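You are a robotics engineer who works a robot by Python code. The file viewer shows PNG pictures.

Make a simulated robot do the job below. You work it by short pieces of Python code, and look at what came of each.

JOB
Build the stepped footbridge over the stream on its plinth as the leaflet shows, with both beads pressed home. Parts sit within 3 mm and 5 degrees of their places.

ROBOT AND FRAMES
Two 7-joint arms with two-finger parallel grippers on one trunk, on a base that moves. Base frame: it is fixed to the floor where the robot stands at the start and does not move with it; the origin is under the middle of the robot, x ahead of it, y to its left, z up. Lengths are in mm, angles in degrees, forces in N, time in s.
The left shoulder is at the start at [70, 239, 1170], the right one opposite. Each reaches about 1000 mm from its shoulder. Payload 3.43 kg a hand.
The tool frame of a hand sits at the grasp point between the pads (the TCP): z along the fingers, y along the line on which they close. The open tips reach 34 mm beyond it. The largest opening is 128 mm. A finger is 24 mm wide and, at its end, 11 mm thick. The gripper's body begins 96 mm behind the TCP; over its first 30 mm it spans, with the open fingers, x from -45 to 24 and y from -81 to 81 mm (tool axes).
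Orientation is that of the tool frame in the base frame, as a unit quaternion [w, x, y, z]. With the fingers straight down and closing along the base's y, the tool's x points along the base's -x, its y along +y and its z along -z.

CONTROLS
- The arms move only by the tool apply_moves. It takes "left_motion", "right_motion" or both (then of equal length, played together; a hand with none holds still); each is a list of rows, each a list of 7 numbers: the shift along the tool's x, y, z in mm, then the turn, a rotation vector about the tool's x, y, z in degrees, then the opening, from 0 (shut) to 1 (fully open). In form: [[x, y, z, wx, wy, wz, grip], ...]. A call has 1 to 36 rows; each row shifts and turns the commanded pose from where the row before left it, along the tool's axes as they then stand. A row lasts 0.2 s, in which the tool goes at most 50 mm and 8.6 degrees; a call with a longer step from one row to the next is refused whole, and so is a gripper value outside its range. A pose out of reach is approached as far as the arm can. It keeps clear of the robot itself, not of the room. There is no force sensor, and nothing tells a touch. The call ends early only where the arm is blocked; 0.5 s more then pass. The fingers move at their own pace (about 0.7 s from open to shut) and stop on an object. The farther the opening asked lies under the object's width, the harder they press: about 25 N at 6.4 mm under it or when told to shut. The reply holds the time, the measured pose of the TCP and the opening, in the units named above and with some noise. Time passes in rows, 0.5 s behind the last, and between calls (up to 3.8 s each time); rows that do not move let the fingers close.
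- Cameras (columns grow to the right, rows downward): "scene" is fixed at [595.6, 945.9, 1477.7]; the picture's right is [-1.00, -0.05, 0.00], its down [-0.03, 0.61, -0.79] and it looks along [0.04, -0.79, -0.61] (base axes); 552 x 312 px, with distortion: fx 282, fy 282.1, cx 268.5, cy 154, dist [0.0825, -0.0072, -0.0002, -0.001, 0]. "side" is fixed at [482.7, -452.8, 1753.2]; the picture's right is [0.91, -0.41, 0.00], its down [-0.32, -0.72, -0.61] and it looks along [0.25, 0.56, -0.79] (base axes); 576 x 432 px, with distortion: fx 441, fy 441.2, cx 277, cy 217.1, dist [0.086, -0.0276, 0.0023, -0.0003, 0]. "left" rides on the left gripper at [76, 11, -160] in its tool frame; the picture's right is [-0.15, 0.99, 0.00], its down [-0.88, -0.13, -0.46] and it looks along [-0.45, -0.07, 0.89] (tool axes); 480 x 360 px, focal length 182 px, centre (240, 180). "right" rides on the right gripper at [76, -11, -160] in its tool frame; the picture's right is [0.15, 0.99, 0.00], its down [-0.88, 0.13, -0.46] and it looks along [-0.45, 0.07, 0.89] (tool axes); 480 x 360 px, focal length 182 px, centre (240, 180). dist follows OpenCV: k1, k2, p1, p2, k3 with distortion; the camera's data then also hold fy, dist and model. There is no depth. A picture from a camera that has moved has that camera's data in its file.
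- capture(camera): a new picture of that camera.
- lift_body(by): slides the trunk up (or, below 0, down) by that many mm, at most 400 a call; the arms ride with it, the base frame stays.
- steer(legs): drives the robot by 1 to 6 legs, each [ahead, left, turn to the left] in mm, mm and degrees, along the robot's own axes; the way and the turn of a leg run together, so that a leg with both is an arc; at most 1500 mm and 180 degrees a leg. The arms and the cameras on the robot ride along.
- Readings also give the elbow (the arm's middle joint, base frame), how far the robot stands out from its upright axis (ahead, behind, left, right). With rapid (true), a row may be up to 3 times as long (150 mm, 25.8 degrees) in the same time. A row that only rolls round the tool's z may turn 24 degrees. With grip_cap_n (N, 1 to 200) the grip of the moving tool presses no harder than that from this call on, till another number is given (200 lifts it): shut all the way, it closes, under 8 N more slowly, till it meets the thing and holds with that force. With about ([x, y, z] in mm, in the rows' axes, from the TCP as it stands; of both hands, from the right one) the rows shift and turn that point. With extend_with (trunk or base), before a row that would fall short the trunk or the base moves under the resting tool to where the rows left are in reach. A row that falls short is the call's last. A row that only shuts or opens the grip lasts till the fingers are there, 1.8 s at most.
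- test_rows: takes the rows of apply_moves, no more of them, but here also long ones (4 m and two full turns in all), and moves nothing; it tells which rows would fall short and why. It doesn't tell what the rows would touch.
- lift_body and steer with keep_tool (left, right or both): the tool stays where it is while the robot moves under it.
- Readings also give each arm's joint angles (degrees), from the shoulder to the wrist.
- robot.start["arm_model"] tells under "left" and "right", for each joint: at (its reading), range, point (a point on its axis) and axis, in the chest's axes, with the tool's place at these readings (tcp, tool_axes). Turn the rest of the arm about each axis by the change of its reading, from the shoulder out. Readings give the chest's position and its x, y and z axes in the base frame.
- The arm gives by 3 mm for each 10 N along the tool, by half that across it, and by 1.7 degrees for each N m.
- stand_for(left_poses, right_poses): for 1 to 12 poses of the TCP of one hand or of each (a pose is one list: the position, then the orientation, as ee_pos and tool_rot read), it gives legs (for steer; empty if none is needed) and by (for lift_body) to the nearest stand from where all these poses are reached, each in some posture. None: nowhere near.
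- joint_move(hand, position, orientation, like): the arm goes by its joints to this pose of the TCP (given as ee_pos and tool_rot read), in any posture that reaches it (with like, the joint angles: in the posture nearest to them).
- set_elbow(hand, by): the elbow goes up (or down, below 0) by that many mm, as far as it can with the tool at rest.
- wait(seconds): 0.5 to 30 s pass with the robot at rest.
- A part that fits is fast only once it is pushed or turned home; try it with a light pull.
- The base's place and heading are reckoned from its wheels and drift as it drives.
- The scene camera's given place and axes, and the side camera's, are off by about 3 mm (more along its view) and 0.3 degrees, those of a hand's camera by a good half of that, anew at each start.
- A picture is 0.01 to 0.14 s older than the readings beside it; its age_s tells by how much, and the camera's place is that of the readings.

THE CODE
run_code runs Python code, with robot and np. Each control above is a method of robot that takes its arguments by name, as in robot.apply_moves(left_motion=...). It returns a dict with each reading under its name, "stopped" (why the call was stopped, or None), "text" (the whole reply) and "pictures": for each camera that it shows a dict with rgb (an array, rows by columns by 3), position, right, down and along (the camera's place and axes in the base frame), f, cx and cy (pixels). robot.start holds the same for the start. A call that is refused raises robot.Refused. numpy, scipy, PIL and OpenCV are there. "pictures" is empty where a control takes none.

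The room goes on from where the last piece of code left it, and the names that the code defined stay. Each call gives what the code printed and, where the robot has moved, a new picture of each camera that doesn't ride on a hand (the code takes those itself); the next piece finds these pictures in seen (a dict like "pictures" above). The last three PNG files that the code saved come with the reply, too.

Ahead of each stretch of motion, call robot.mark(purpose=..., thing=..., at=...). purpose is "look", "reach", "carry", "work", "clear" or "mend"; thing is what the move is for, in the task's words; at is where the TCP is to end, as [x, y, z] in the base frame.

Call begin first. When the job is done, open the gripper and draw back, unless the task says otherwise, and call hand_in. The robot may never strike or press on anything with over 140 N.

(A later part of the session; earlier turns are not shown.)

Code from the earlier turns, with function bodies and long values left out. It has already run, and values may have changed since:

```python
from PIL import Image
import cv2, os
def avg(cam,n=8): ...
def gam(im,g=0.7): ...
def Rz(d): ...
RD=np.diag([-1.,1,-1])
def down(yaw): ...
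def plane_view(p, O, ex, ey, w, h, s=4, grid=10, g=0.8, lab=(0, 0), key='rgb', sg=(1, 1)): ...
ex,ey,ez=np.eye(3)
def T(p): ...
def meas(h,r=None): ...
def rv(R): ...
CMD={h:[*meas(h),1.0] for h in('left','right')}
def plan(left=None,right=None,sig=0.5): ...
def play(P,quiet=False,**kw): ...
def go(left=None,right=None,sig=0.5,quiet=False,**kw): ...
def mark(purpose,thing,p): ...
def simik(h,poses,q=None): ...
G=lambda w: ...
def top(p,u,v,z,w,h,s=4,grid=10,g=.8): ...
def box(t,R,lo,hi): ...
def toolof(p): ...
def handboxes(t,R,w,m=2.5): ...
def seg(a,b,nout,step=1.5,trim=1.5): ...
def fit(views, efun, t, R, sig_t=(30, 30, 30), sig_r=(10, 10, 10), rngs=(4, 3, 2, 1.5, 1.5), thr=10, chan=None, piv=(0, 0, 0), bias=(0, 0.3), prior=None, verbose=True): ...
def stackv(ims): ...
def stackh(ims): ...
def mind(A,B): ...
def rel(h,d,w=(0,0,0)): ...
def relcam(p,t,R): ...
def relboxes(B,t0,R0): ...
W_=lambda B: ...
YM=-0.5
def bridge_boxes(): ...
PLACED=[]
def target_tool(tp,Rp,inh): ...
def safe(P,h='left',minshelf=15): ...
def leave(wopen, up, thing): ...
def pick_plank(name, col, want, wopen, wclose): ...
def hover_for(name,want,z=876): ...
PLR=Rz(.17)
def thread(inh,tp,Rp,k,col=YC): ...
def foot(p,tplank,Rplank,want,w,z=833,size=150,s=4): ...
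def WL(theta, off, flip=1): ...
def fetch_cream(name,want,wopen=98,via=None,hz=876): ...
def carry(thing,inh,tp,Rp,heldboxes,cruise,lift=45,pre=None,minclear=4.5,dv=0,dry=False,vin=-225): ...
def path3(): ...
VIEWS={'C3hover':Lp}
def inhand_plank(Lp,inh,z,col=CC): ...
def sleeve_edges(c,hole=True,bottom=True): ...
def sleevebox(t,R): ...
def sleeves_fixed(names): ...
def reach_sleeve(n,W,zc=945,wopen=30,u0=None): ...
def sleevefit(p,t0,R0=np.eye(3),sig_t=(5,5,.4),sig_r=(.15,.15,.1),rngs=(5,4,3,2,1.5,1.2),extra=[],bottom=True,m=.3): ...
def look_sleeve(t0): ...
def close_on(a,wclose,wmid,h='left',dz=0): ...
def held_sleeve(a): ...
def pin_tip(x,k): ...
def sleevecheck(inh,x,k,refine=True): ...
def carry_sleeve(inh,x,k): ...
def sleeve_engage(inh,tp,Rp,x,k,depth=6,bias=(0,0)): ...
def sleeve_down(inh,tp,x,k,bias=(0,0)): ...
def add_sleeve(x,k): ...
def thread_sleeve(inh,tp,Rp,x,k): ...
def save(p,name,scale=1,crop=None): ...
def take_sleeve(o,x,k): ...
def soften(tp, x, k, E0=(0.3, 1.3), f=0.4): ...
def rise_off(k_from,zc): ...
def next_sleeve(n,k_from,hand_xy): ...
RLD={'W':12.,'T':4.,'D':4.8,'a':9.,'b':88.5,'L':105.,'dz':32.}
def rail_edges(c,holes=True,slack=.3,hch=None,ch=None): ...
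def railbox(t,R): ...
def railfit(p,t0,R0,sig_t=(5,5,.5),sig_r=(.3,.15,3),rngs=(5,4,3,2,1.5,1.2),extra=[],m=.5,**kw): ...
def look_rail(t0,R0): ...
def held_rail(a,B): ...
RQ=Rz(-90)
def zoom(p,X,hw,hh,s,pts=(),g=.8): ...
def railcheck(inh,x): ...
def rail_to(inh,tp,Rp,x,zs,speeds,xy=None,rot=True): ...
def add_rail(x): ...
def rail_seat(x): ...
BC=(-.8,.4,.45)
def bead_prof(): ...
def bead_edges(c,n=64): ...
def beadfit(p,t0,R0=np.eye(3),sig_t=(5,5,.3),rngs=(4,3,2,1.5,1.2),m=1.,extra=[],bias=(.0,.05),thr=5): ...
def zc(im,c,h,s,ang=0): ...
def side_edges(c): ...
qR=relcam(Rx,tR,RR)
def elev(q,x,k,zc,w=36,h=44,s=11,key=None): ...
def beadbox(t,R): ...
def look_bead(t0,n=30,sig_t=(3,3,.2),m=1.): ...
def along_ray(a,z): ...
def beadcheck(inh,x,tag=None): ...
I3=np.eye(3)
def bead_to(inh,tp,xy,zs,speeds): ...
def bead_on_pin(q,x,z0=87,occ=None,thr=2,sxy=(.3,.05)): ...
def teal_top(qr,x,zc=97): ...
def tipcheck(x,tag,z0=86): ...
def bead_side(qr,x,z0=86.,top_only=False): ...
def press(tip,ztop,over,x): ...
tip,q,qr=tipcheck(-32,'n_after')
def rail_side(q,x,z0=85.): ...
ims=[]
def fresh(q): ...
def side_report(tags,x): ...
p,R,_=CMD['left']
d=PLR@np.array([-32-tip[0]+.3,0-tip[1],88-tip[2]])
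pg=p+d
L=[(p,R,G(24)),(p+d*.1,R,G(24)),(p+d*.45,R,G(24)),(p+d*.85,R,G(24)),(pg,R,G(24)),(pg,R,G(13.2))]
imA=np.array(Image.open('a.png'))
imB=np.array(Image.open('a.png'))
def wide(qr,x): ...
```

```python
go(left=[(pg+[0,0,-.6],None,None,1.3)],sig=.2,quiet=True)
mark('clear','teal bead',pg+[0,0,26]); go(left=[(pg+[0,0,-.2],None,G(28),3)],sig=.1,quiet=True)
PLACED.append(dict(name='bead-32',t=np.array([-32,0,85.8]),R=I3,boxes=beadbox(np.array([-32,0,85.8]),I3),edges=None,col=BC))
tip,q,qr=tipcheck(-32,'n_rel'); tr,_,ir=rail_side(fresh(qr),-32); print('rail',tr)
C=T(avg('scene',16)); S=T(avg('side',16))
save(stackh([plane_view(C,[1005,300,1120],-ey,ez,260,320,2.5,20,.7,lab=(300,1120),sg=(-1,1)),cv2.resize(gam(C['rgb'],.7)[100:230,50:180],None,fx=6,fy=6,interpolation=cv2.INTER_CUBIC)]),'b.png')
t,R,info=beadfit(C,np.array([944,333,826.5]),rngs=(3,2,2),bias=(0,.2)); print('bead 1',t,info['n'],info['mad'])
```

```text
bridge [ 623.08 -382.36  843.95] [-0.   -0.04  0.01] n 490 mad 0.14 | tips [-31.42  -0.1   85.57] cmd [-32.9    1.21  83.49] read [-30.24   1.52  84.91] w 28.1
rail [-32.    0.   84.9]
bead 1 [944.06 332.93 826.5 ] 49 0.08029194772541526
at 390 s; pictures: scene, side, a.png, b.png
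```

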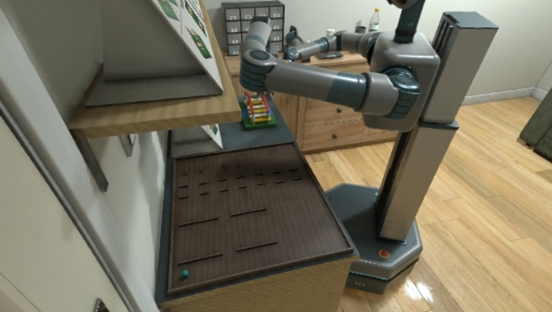

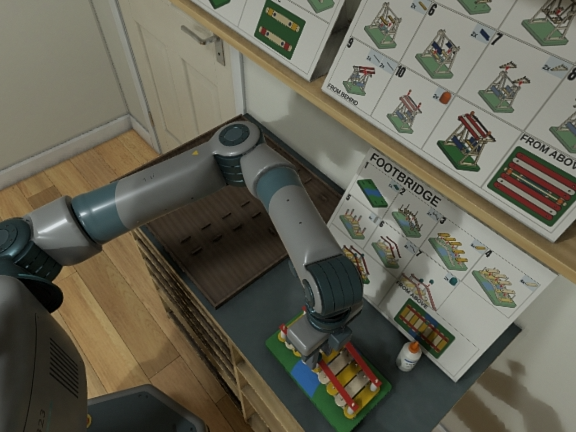

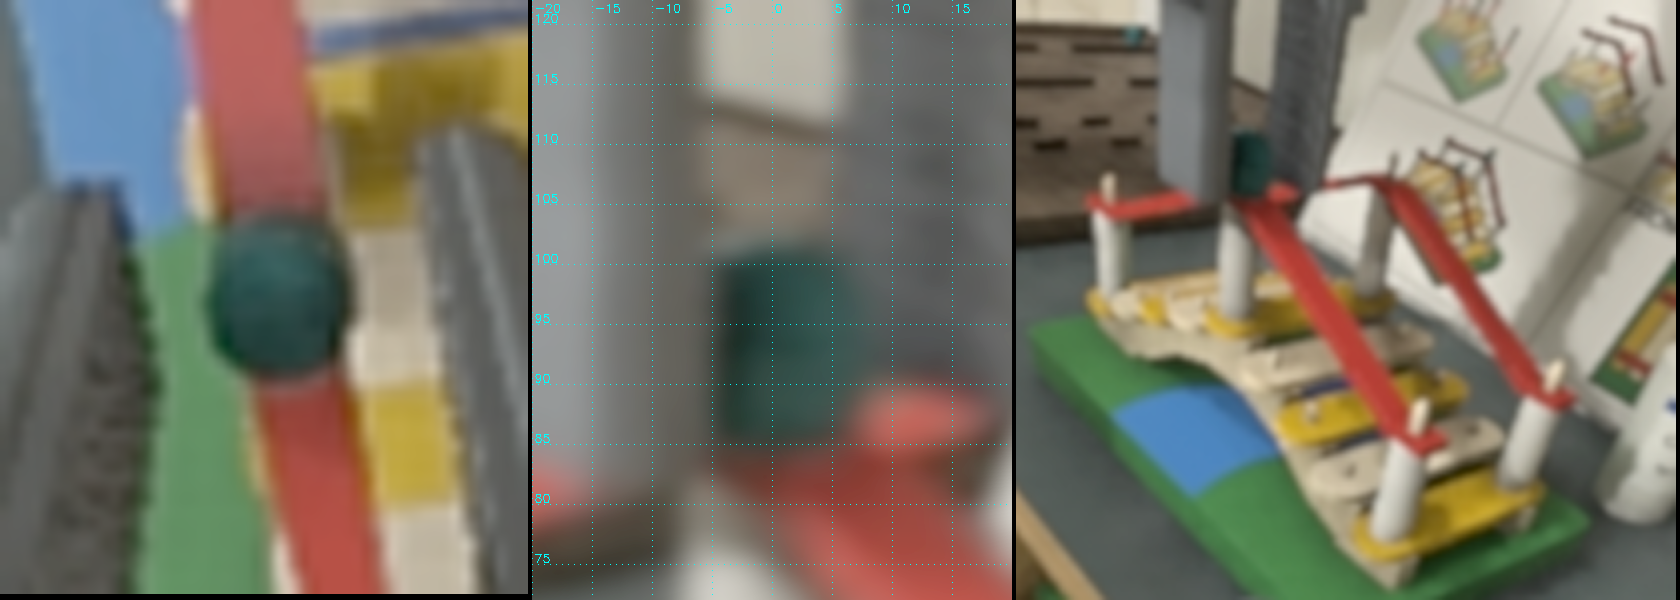

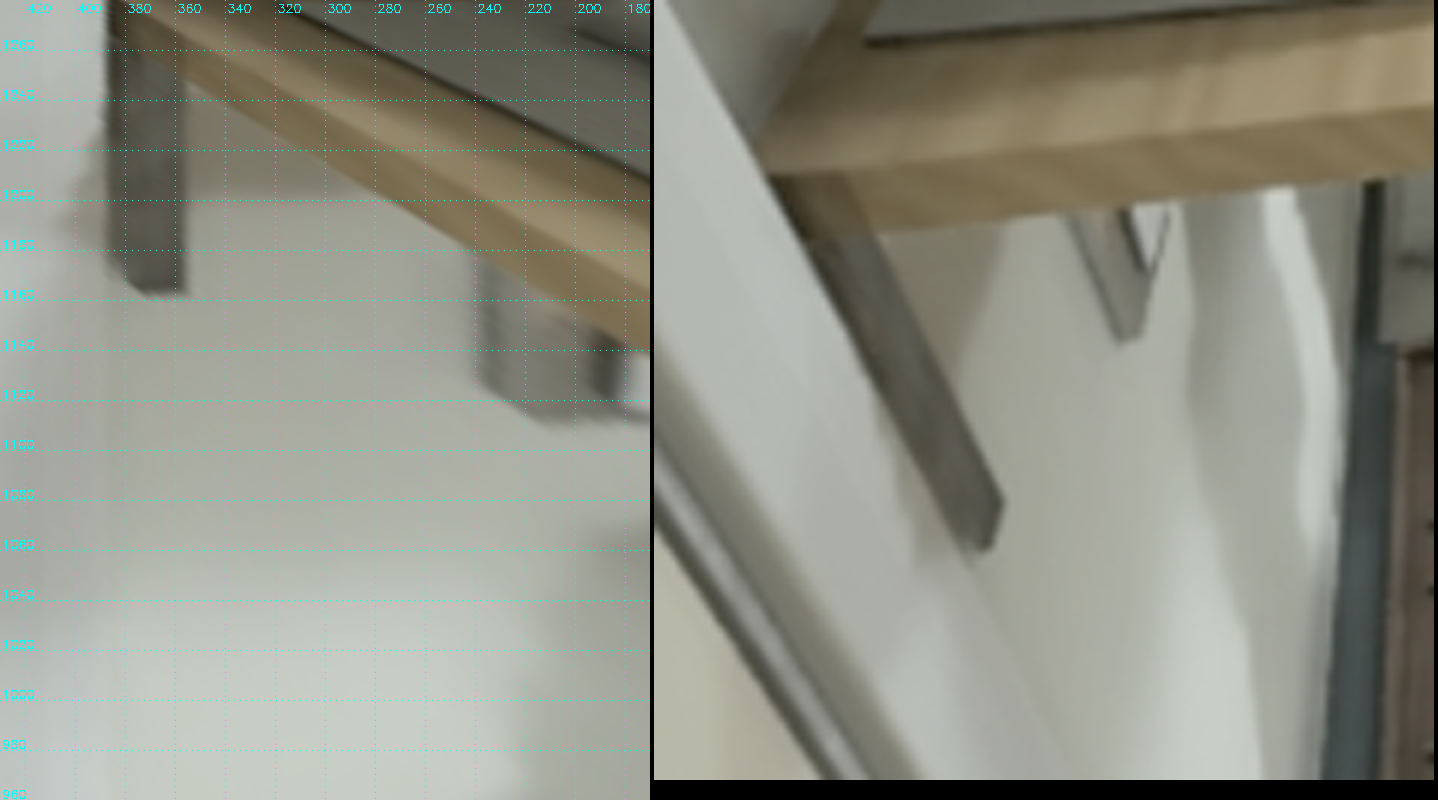

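```python
b1=np.array([943.,335.,826.5]); Rg=down(0); wantB=np.array([0,YM,35.])
g=b1-Rg@wantB+[-2.5,-.3,0]; gh=np.r_[g[:2],878.]
p=CMD['left'][0]
W=[(p+[0,0,7],None,None,10),(p+[0,0,26],None,None,18),(p+[2,30,33],None,None,30),((p[0]+22,-255,980),None,None),(gh+[-42,-42,34],Rg,G(30)),(gh+[-3,-2,16],None,None,26),(gh,None,None,10)]
P=plan(left=W); BW=W_(bridge_boxes())
ds=[[mind(handboxes(a,Ra,g_*128,0),BW) for a,Ra,g_ in X['left'] if a[1]<-200] for X in (P,plan(left=W,sig=1.))]; print(np.round(ds[0],1),np.round(ds[1],1))
Pt=plan(left=W+[(g-[0,0,2],None,None,6)]); o_=simik('left',Pt['left']); print(o_[-1][0].round(1),o_[-1][1].round())
if min(ds[0])>4 and min(ds[1])>3 and safe(Pt):
    mark('reach','teal bead',g); play(P); o=look_bead(b1,sig_t=(5,5,.2))
    save(top(o[0],943,335,834.5,100,90,7,5),'b.png')
```

```text
[ 5.6  5.6  8.5 18.3 42.5 43.9 53.  78.3] [ 5.6  5.6  5.7  6.  17.5 41.3 44.4 51.6 77. ]
[ 92.2  69.1 -91.5  46.8  90.4 -91.    3.8] [[ 234.  -12. 1082.]
 [ 267.   56. 1082.]
 [ 361.  144. 1084.]
 [ 603.  325. 1090.]
 [ 712.  350. 1092.]
 [ 940.  335. 1096.]
 [ 941.  335. 1041.]]
left t 396.1 n 27 cmd [940.5 335.2 878. ] meas-cmd [ 1.14 -0.33  0.3 ] rot [-0.11  0.02 -0.2 ] w 30.5 elbow [ 602.  329. 1096.] q [93.8, 69.6, -89.3, 48.1, 88.4, -93.9, 4.3] chest z 1081.3
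bead [941.18 334.96 826.5 ] in tool [ 0.6   0.31 52.13] n 64 mad 0.15 b -0.10 [0.47 0.4  0.2 ] tcp [941.87 334.87 878.63] [941.64 334.87 878.3 ]
at 396 s; pictures: scene, side, a.png, b.png
```

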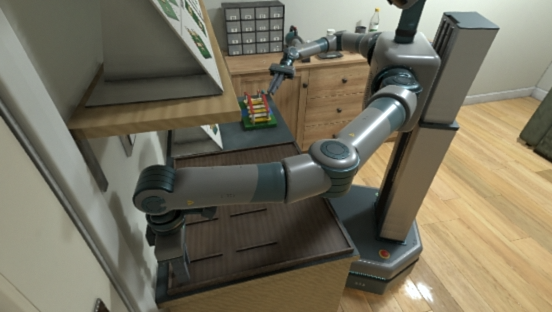

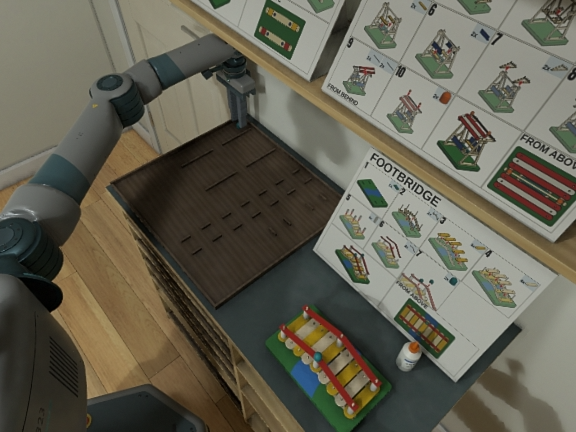

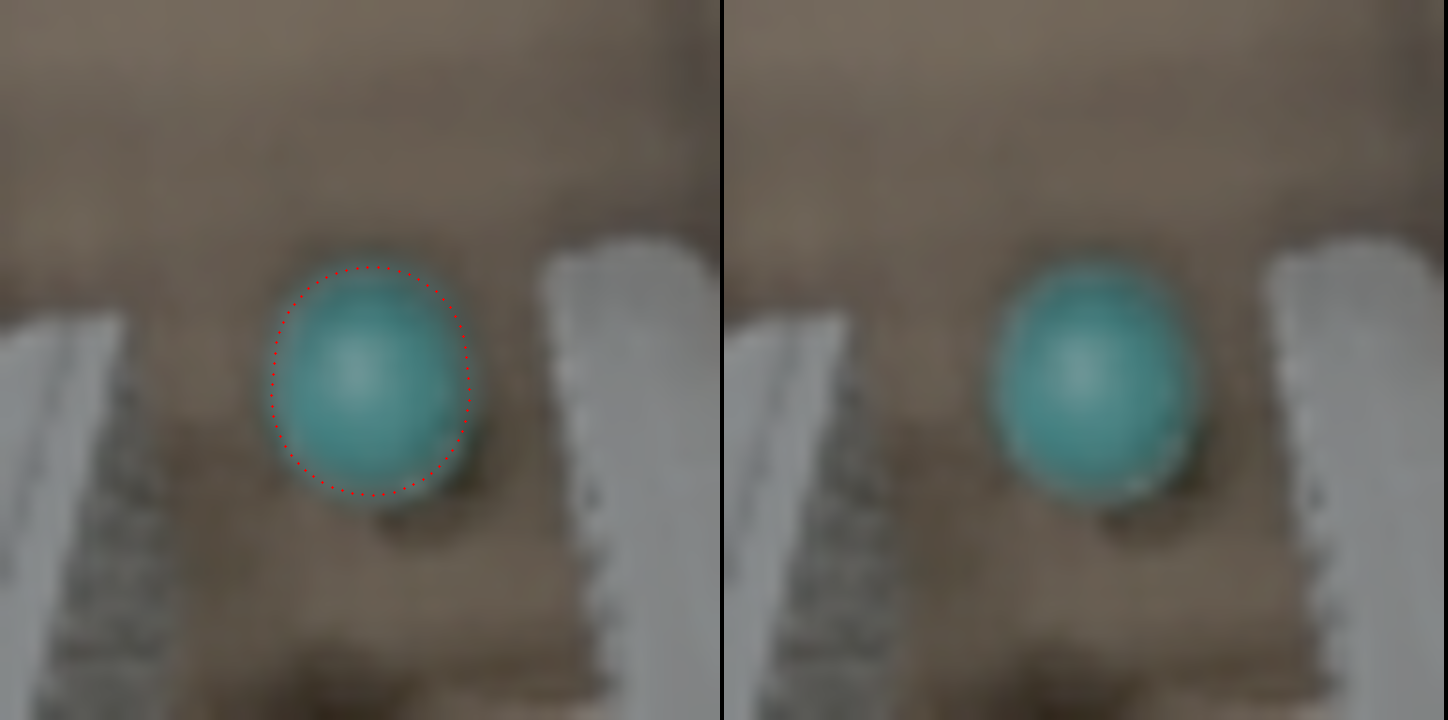

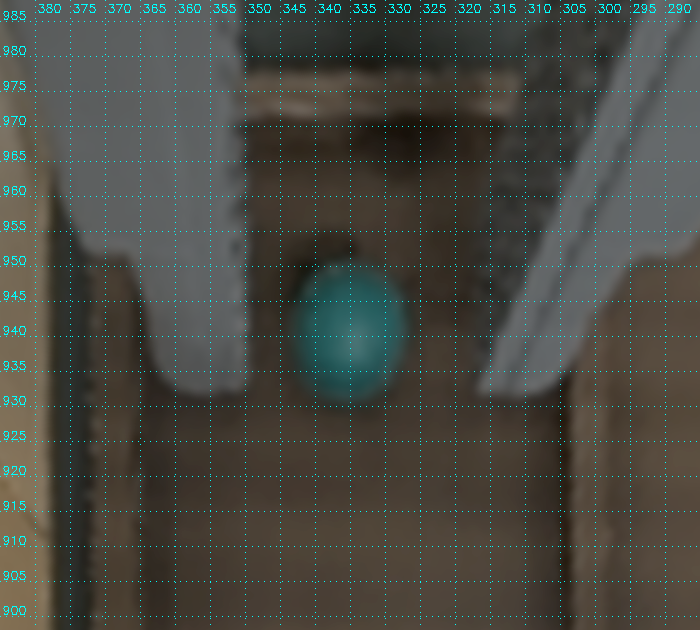

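```python
Lp,t,a,B,info=o
p2,_=rel('left',(0,a[1]-YM,16.6)); go(left=[(p2+[0,0,5],None,G(25),7),(p2,None,None,3.5)],sig=.3)
o=look_bead(t); Lp,t,a,B,info=o; imA=np.array(Image.open('a.png'))
zf=np.mean([a[2],meas('left')[0][2]-826.5,52.0-16.6]); print('floor at tool z',zf)
if abs(a[1]-YM)<2.5 and 34<zf<37:
    close_on(a,8,21); o2=look_bead(t,m=0); print(along_ray(a,zf),along_ray(o2[2],zf)); save(imA,'b.png')
```

```text
left t 397.6 n 5 cmd [940.5  336.01 861.4 ] meas-cmd [1.75 0.98 0.4 ] rot [-0.19  0.26  0.25] w 24.6 elbow [ 599.  331. 1089.] q [91.8, 69.7, -89.0, 48.1, 89.0, -92.4, 4.7] chest z 1081.3
bead [940.96 335.79 826.49] in tool [ 0.21 -0.48 36.26] n 64 mad 0.15 b -0.06 [0.53 0.45 0.2 ] tcp [941.32 336.48 862.75] [942.25 336.99 861.8 ]
floor at tool z 35.65409212019596
closed t 398.2 w 14.8
bead [941.06 334.59 826.49] in tool [ 0.   -1.68 36.8 ] n 46 mad 0.42 b -0.04 [0.67 0.97 0.2 ] tcp [941.24 336.46 863.28] [942.39 337.47 861.7 ]
[ 0.44 -0.44 35.65] [ 0.45 -1.6  35.65]
at 398 s; pictures: scene, side, a.png, b.png
```

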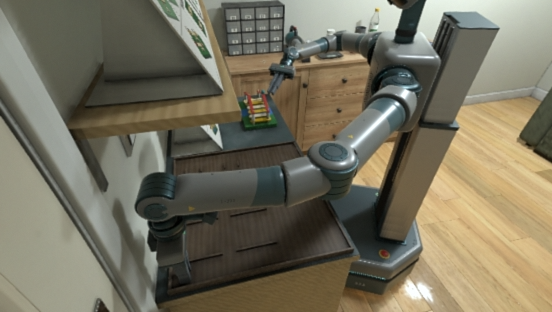

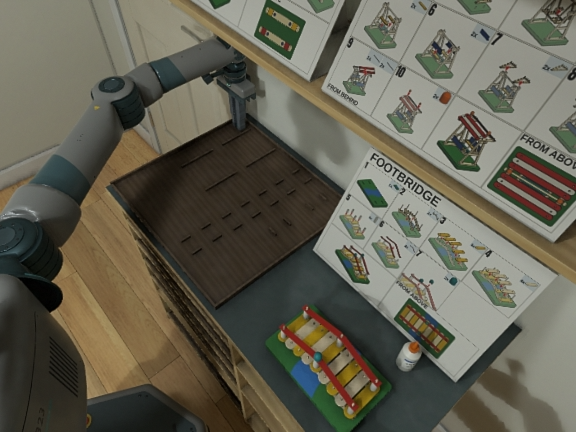

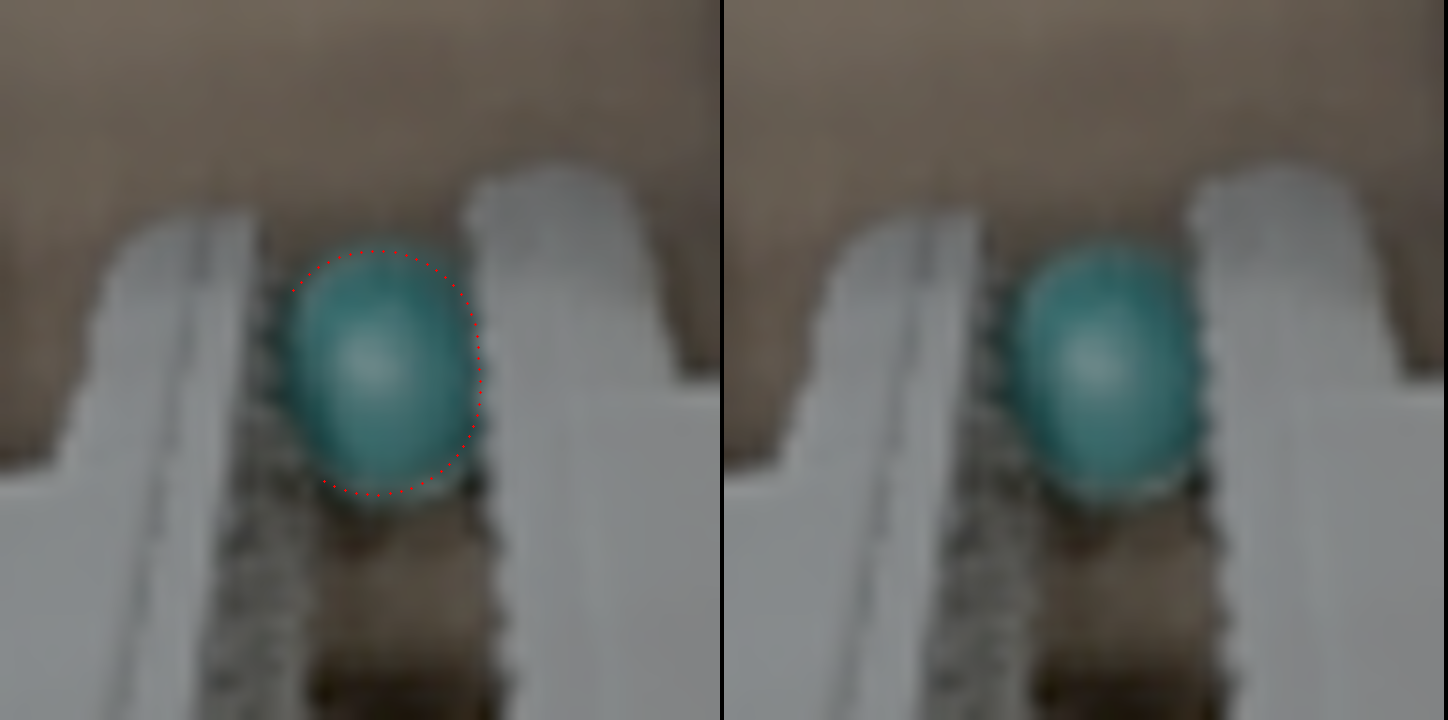

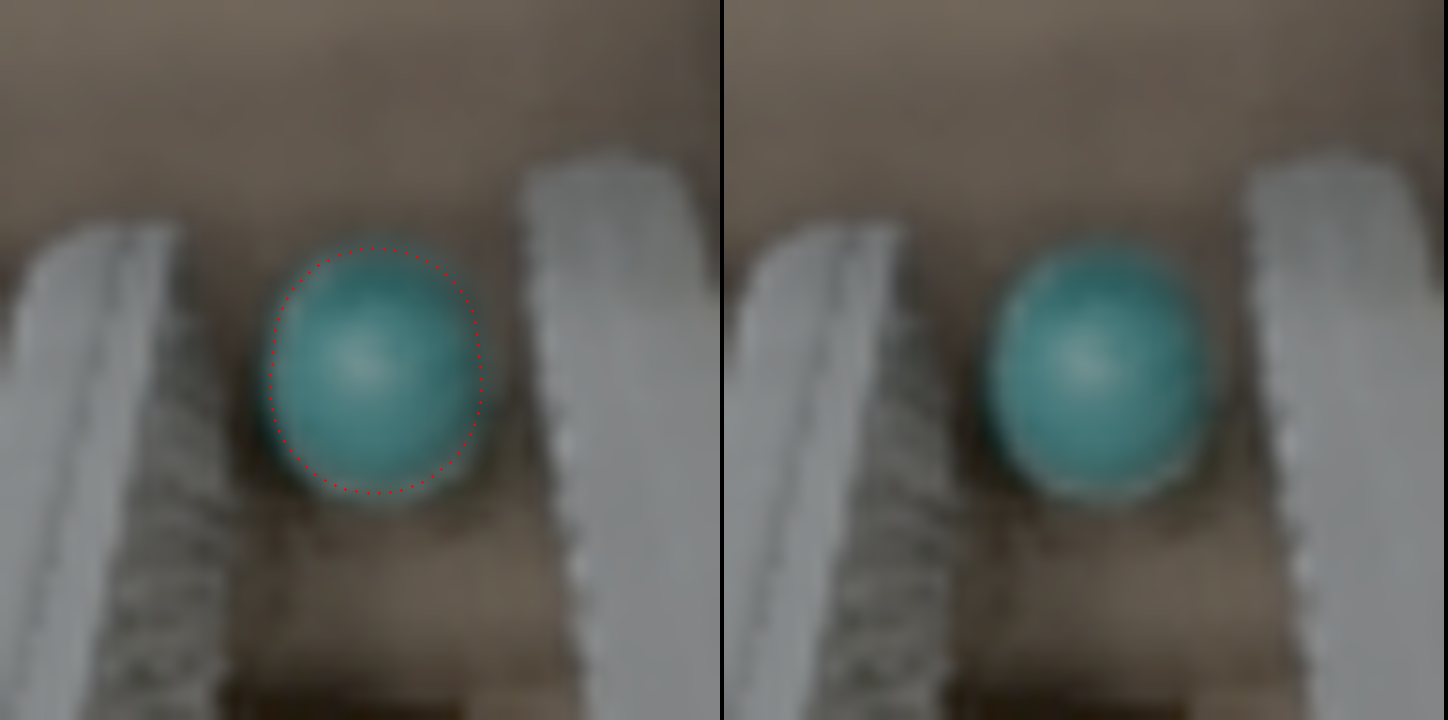

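```python
inB=(np.array([.45,-.5,35.65]),o[3]@Rz(90))
print(rv(target_tool((32,0,97),I3,inB)[1]@RD.T))
p=CMD['left'][0]
if carry('teal bead',inB,(32+.1,1.6,93.5+3.6),I3,beadbox,986,lift=28,pre=[(p+[-32,-34,48],None,None,34)],minclear=3.4): tp,Rp,q=beadcheck(inB,32,'b1hover')
```

```text
[ -0.08   0.46 -89.71]
clearance [np.float64(3.6000000000000227), np.float64(3.6000000000000227)] rows 25
left t 404.2 n 25 cmd [ 656.41 -382.1   976.24] meas-cmd [ 1.65 -0.16  2.66] rot [-0.22  0.39  0.08] w 14.7 elbow [ 678.  -43. 1170.] q [101.7, 15.9, -86.2, 87.5, 101.4, -97.2, 9.2] chest z 1079.6
bridge [ 624.66 -381.53  842.79] [ 0.01  0.04 -0.08] n 421 mad 0.16 sdz 0.72
 foot [ 32.7    0.71 100.51] tilt [-0.29  0.37] | cmd [32.1  1.6 97.1] | read [33.51  1.3  99.76] | in hand [0.07 0.06 0.  ] 33 w 14.7
at 404 s; pictures: scene, side, a.png
```

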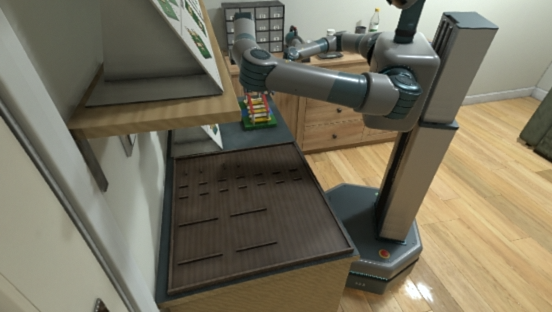

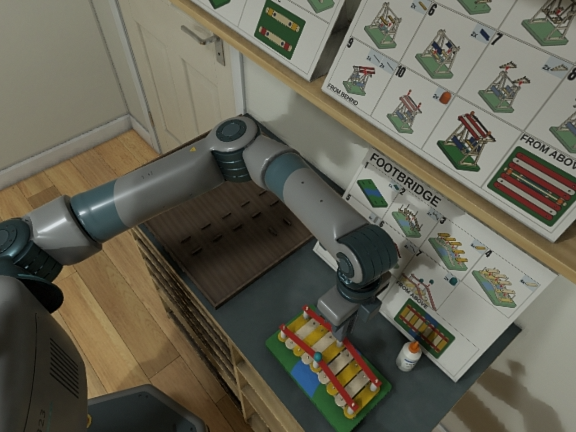

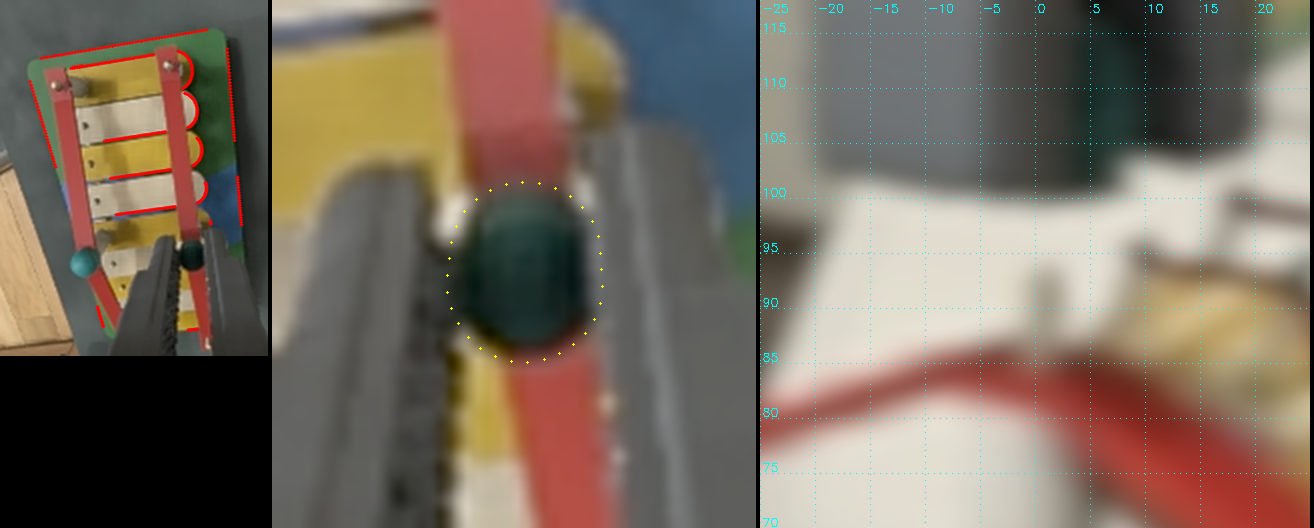

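```python
bead_to(inB,tp,(32.1,.1),[96.5,88.7],[2.5,2]); tp,Rp,q=beadcheck(inB,32,'b1eng')
```

```text
bridge [ 624.8 -383.   842.7] [ 0.03  0.01 -0.02] n 416 mad 0.16 sdz 0.66
 foot [31.66 -0.1  88.91] tilt [-0.21  0.28] | cmd [31.5   0.99 85.29] | read [32.71  1.12 88.26] | in hand [0.01 0.01 0.  ] 31 w 14.7
at 406 s; pictures: scene, side, a.png
```

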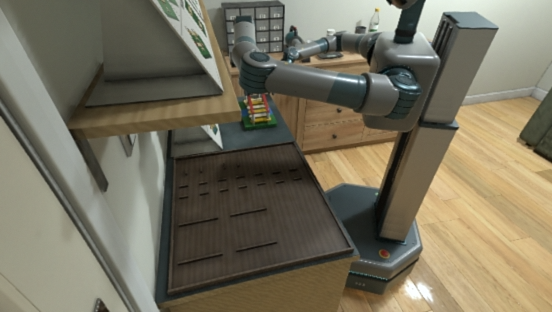

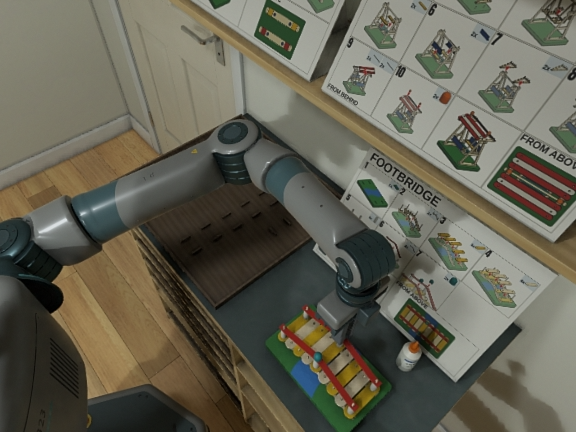

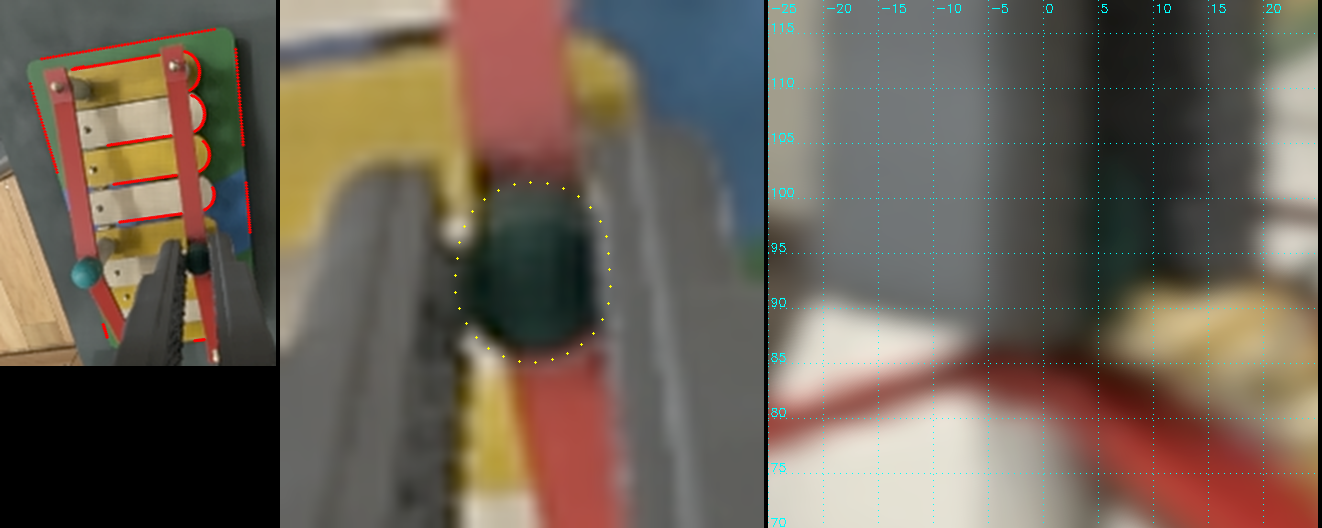

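```python
mark('work','teal bead',CMD['left'][0]-[0,0,3.2])
bead_to(inB,tp,tp[:2]*.5+np.array([32,0])*.5,[77.2],[1.8]); tp,Rp,q=beadcheck(inB,32,'b1press')
ims=[]
for tag in('b1hover','b1eng','b1press'):
    Lh,q_,qr,tp_=VIEWS[tag]; tb_,Rb_,_=q_['info']; occ=relboxes(handboxes(*toolof(Lh),Lh['w'],0),tb_,Rb_)
    t,info=bead_on_pin(q_,32,tp_[2]+(5 if 'press' in tag else 0),occ); print(tag,tp_,t,info['n'],info['mad'])
    o_=np.array([32,0,97.]); d=o_-qr['position']; d[2]=0; d/=np.linalg.norm(d)
    ims.append(plane_view(qr,o_,np.cross(d,ez),ez,40,50,12,5,.4,lab=(0,97)))
save(stackh(ims),'b.png')
```

```text
bridge [ 624.59 -382.8   842.81] [ 0.02  0.03 -0.07] n 413 mad 0.17 sdz 0.63
 foot [32.11  0.15 83.04] tilt [-0.4   0.12] | cmd [31.67  1.04 73.59] | read [33.99  0.61 81.66] | in hand [-0.19  0.36  0.  ] 30 w 14.7
b1hover [ 32.7    0.71 100.51] [32.03 -0.   98.33] 37 0.30749517350243283
b1eng [31.66 -0.1  88.91] [31.99  0.   89.  ] 32 0.26704991952684226
b1press [32.11  0.15 83.04] [32.    0.   85.51] 33 0.18178102922224557
at 408 s; pictures: scene, side, a.png, b.png
```

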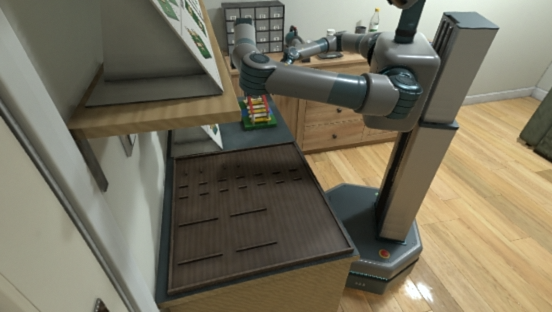

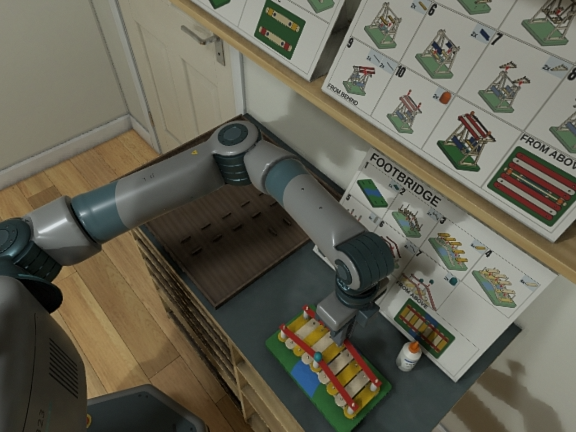

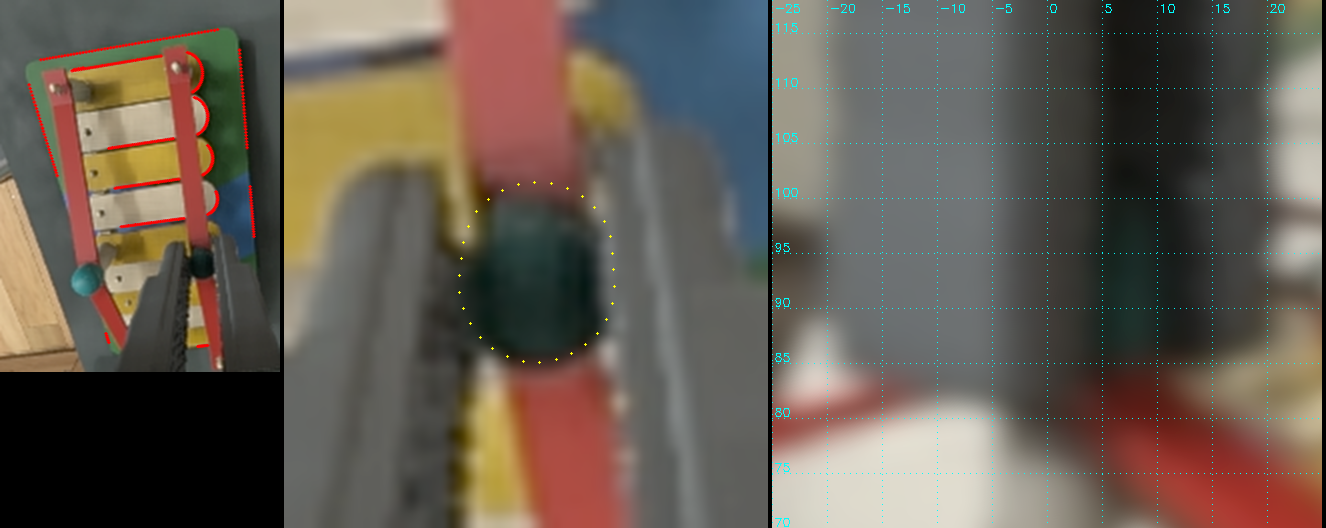

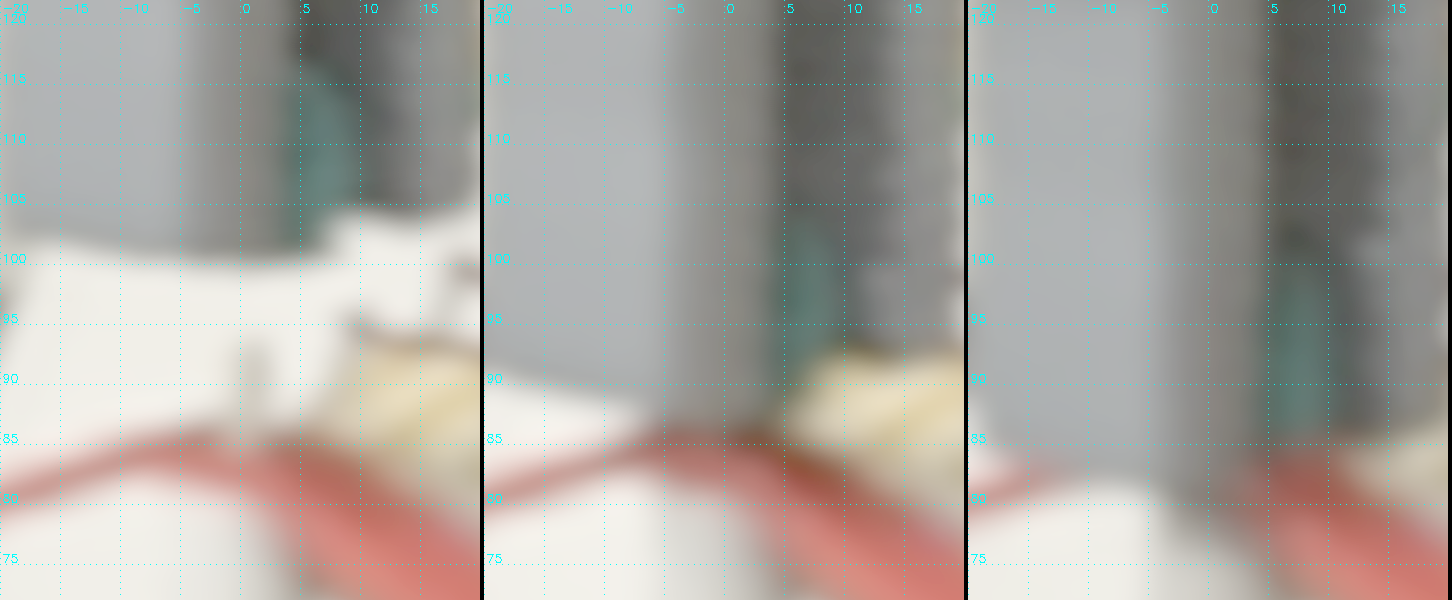

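```python
p0=CMD['left'][0].copy()
go(left=[(p0+[0,0,7.6],None,None,2.2)],sig=.25,quiet=True); tp,Rp,q=beadcheck(inB,32,'b1pull')
def far_rail(qr):
    def ef(c):
        a,b,dz=RLD['a'],RLD['b'],RLD['dz']; return seg((a+8,6,-3.2),(b,6,-dz),(0,1,0),1.5,3)
    t,R,info=fit([(fresh(qr),[])],ef,np.array([32,0,85.5]),RQ,sig_t=(.1,.1,3),sig_r=(.05,.05,.05),chan=(.35,-.9,-.3),rngs=(2,1.5,1.2),bias=(0,.02),thr=3,verbose=False); return t[2],info['n']
for tg in('b1hover','b1eng','b1press','b1pull'): print(tg,'far rail',far_rail(VIEWS[tg][2]),'near rail %.2f'%rail_side(fresh(VIEWS[tg][2]),-32)[0][2])
save(stackh([wide(VIEWS[tg][2],32) for tg in('b1eng','b1press','b1pull')]),'b.png')
```

```text
bridge [ 624.23 -381.03  842.91] [ 0.03 -0.01  0.03] n 412 mad 0.14 sdz 0.66
 foot [32.01 -0.02 83.66] tilt [-0.26  0.3 ] | cmd [31.67  1.04 81.19] | read [33.17  1.21 83.66] | in hand [-0.17  0.64  0.  ] 29 w 14.7
b1hover far rail (np.float64(84.19831610424943), 45) near rail 84.60
b1eng far rail (np.float64(84.18568529362956), 45) near rail 84.56
b1press far rail (np.float64(84.49249539601209), 46) near rail 85.51
b1pull far rail (np.float64(85.26800560292176), 47) near rail 83.98
at 409 s; pictures: scene, side, a.png, b.png
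```

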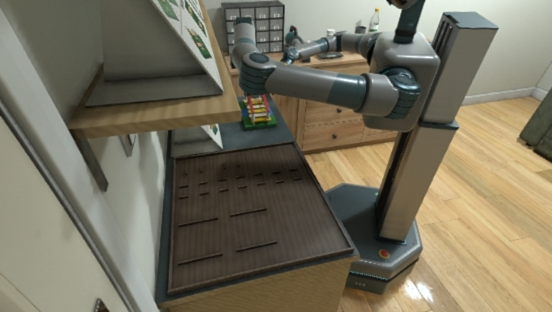

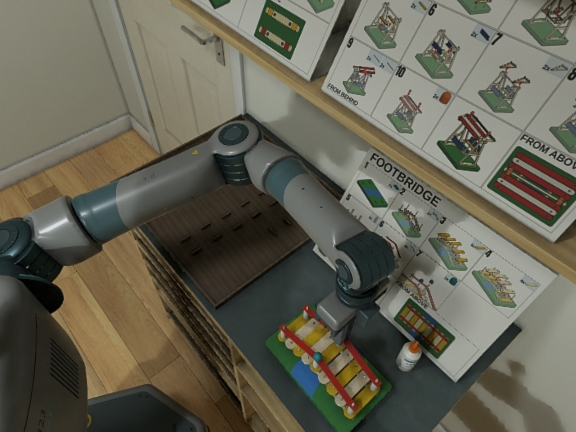

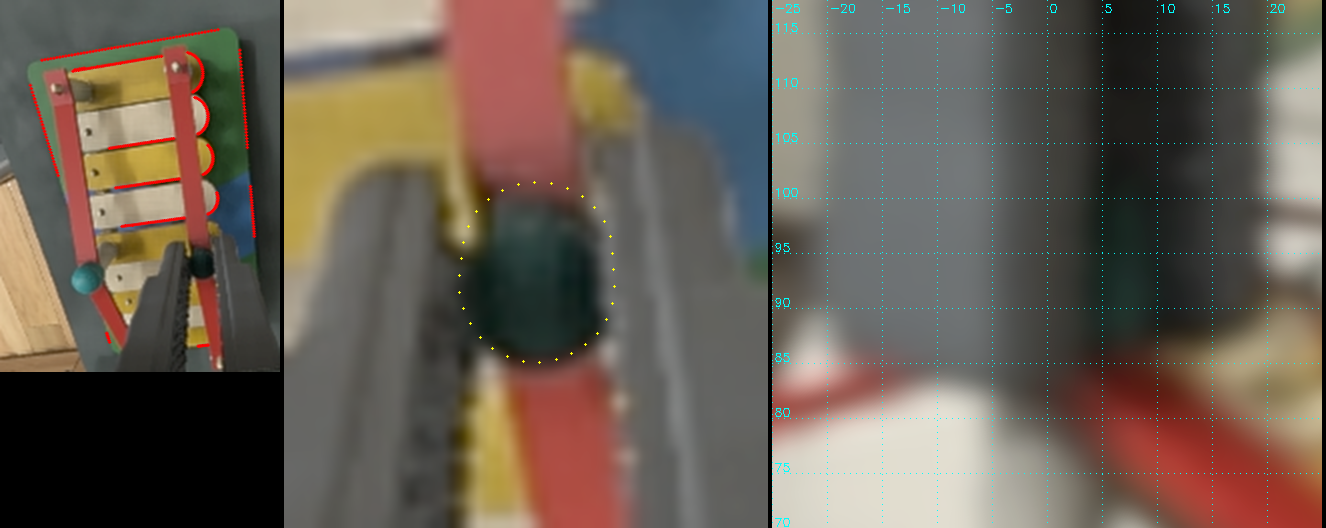

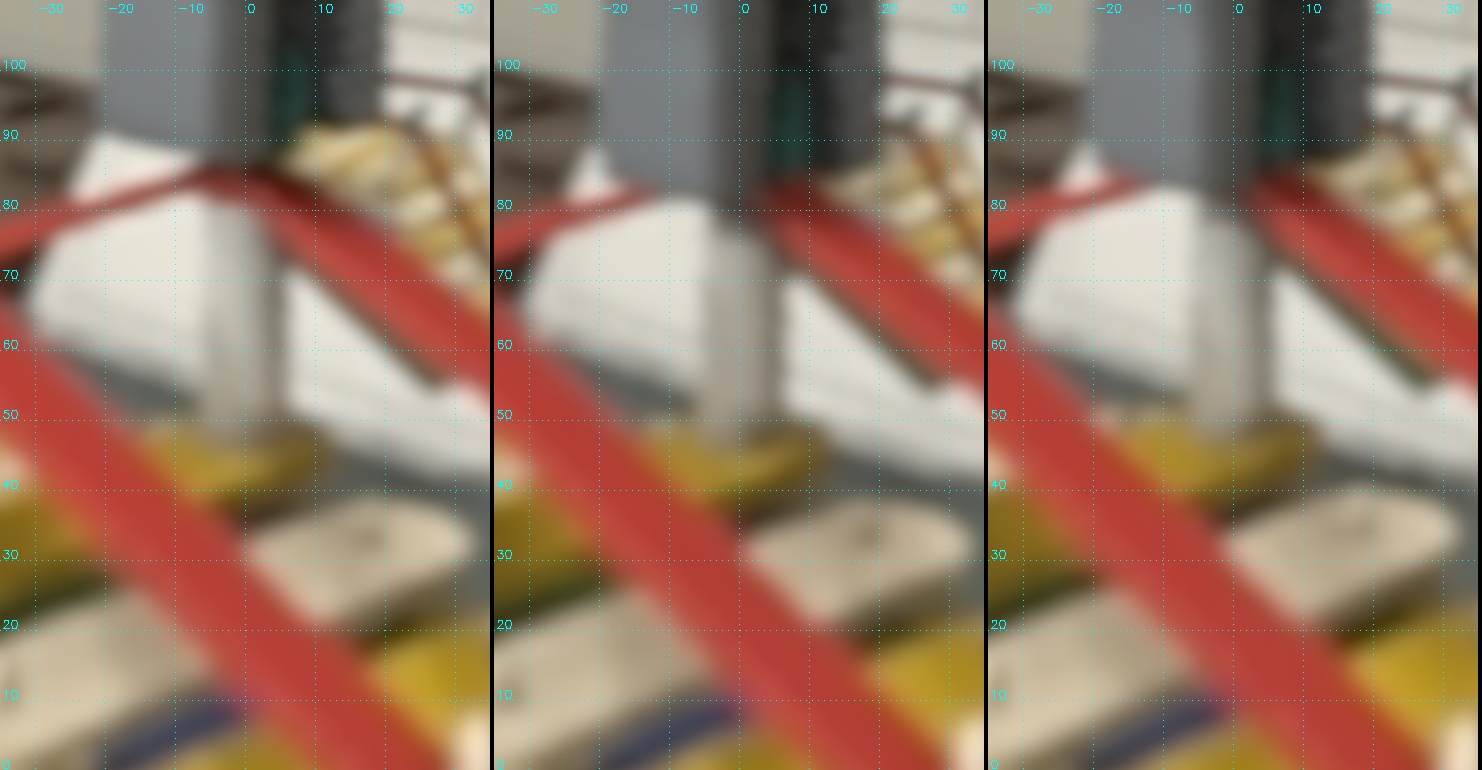

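```python
p0=CMD['left'][0].copy()
go(left=[(p0+[0,0,-2.4],None,None,1.3)],sig=.2,quiet=True)
mark('clear','teal bead',p0+[0,0,45])
go(left=[(p0+[0,0,-2.0],None,G(28),3)],sig=.1,quiet=True)
go(left=[(p0+[0,0,5],None,None,9),(p0+[0,0,28],None,None,18),(p0+[0,8,45],None,G(40),20)],sig=.4)
PLACED.append(dict(name='bead32',t=np.array([32,0,85.8]),R=I3,boxes=beadbox(np.array([32,0,85.8]),I3),edges=None,col=BC))
tip,q,qr=tipcheck(32,'f_rel')
q_=fresh(qr); t,R,info=fit([(q_,[])],side_edges,np.zeros(3),I3,sig_t=(1,1,1),sig_r=(.1,.1,.1),rngs=(2,1.5,1.2),bias=(.05,.2),thr=4,verbose=False)
q2=fresh(relcam(q_,t,R)); print('bridge',t,rv(R),info['n'],info['mad']); ims=[]
for x in(-32,32):
    bead_side(q2,x); bead_side(q2,x,top_only=True)
    o_=np.array([x,0,91.]); d=o_-q2['position']; d[2]=0; d/=np.linalg.norm(d); ims.append(plane_view(q2,o_,np.cross(d,ez),ez,36,36,16,5,.8,lab=(0,91)))
print(far_rail(q2),rail_side(q2,-32)[0])
save(stackh(ims),'b.png')
```

```text
left t 412.4 n 5 cmd [ 655.99 -374.66 1005.33] meas-cmd [ 2.7  -0.49  1.57] rot [-0.08  0.2   0.24] w 39.8 elbow [ 673.  -44. 1180.] q [103.3, 16.2, -84.1, 87.0, 102.9, -100.0, 9.1] chest z 1080.9
bridge [ 624.73 -382.28  842.67] [0.03 0.05 0.02] n 487 mad 0.16 | tips [ 31.8    7.28 130.71] cmd [ 31.71   8.58 127.83] read [ 34.28   8.04 129.41] w 39.8
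bridge [ 0.1  -0.05 -0.01] [-0.04 -0.04  0.01] 408 0.15681979037117236
  bead foot [-31.95   0.15  86.24] n 64 mad 0.19 b -0.05
  bead foot [-32.04   0.05  85.92] n 46 mad 0.15 b -0.01
  bead foot [31.64  0.41 86.36] n 32 mad 0.27 b -0.02
  bead foot [31.72  0.28 83.84] n 31 mad 0.21 b -0.02
(np.float64(84.3257493014133), 45) [-32.01   0.01  84.87]
at 412 s; pictures: scene, side, a.png, b.png
```

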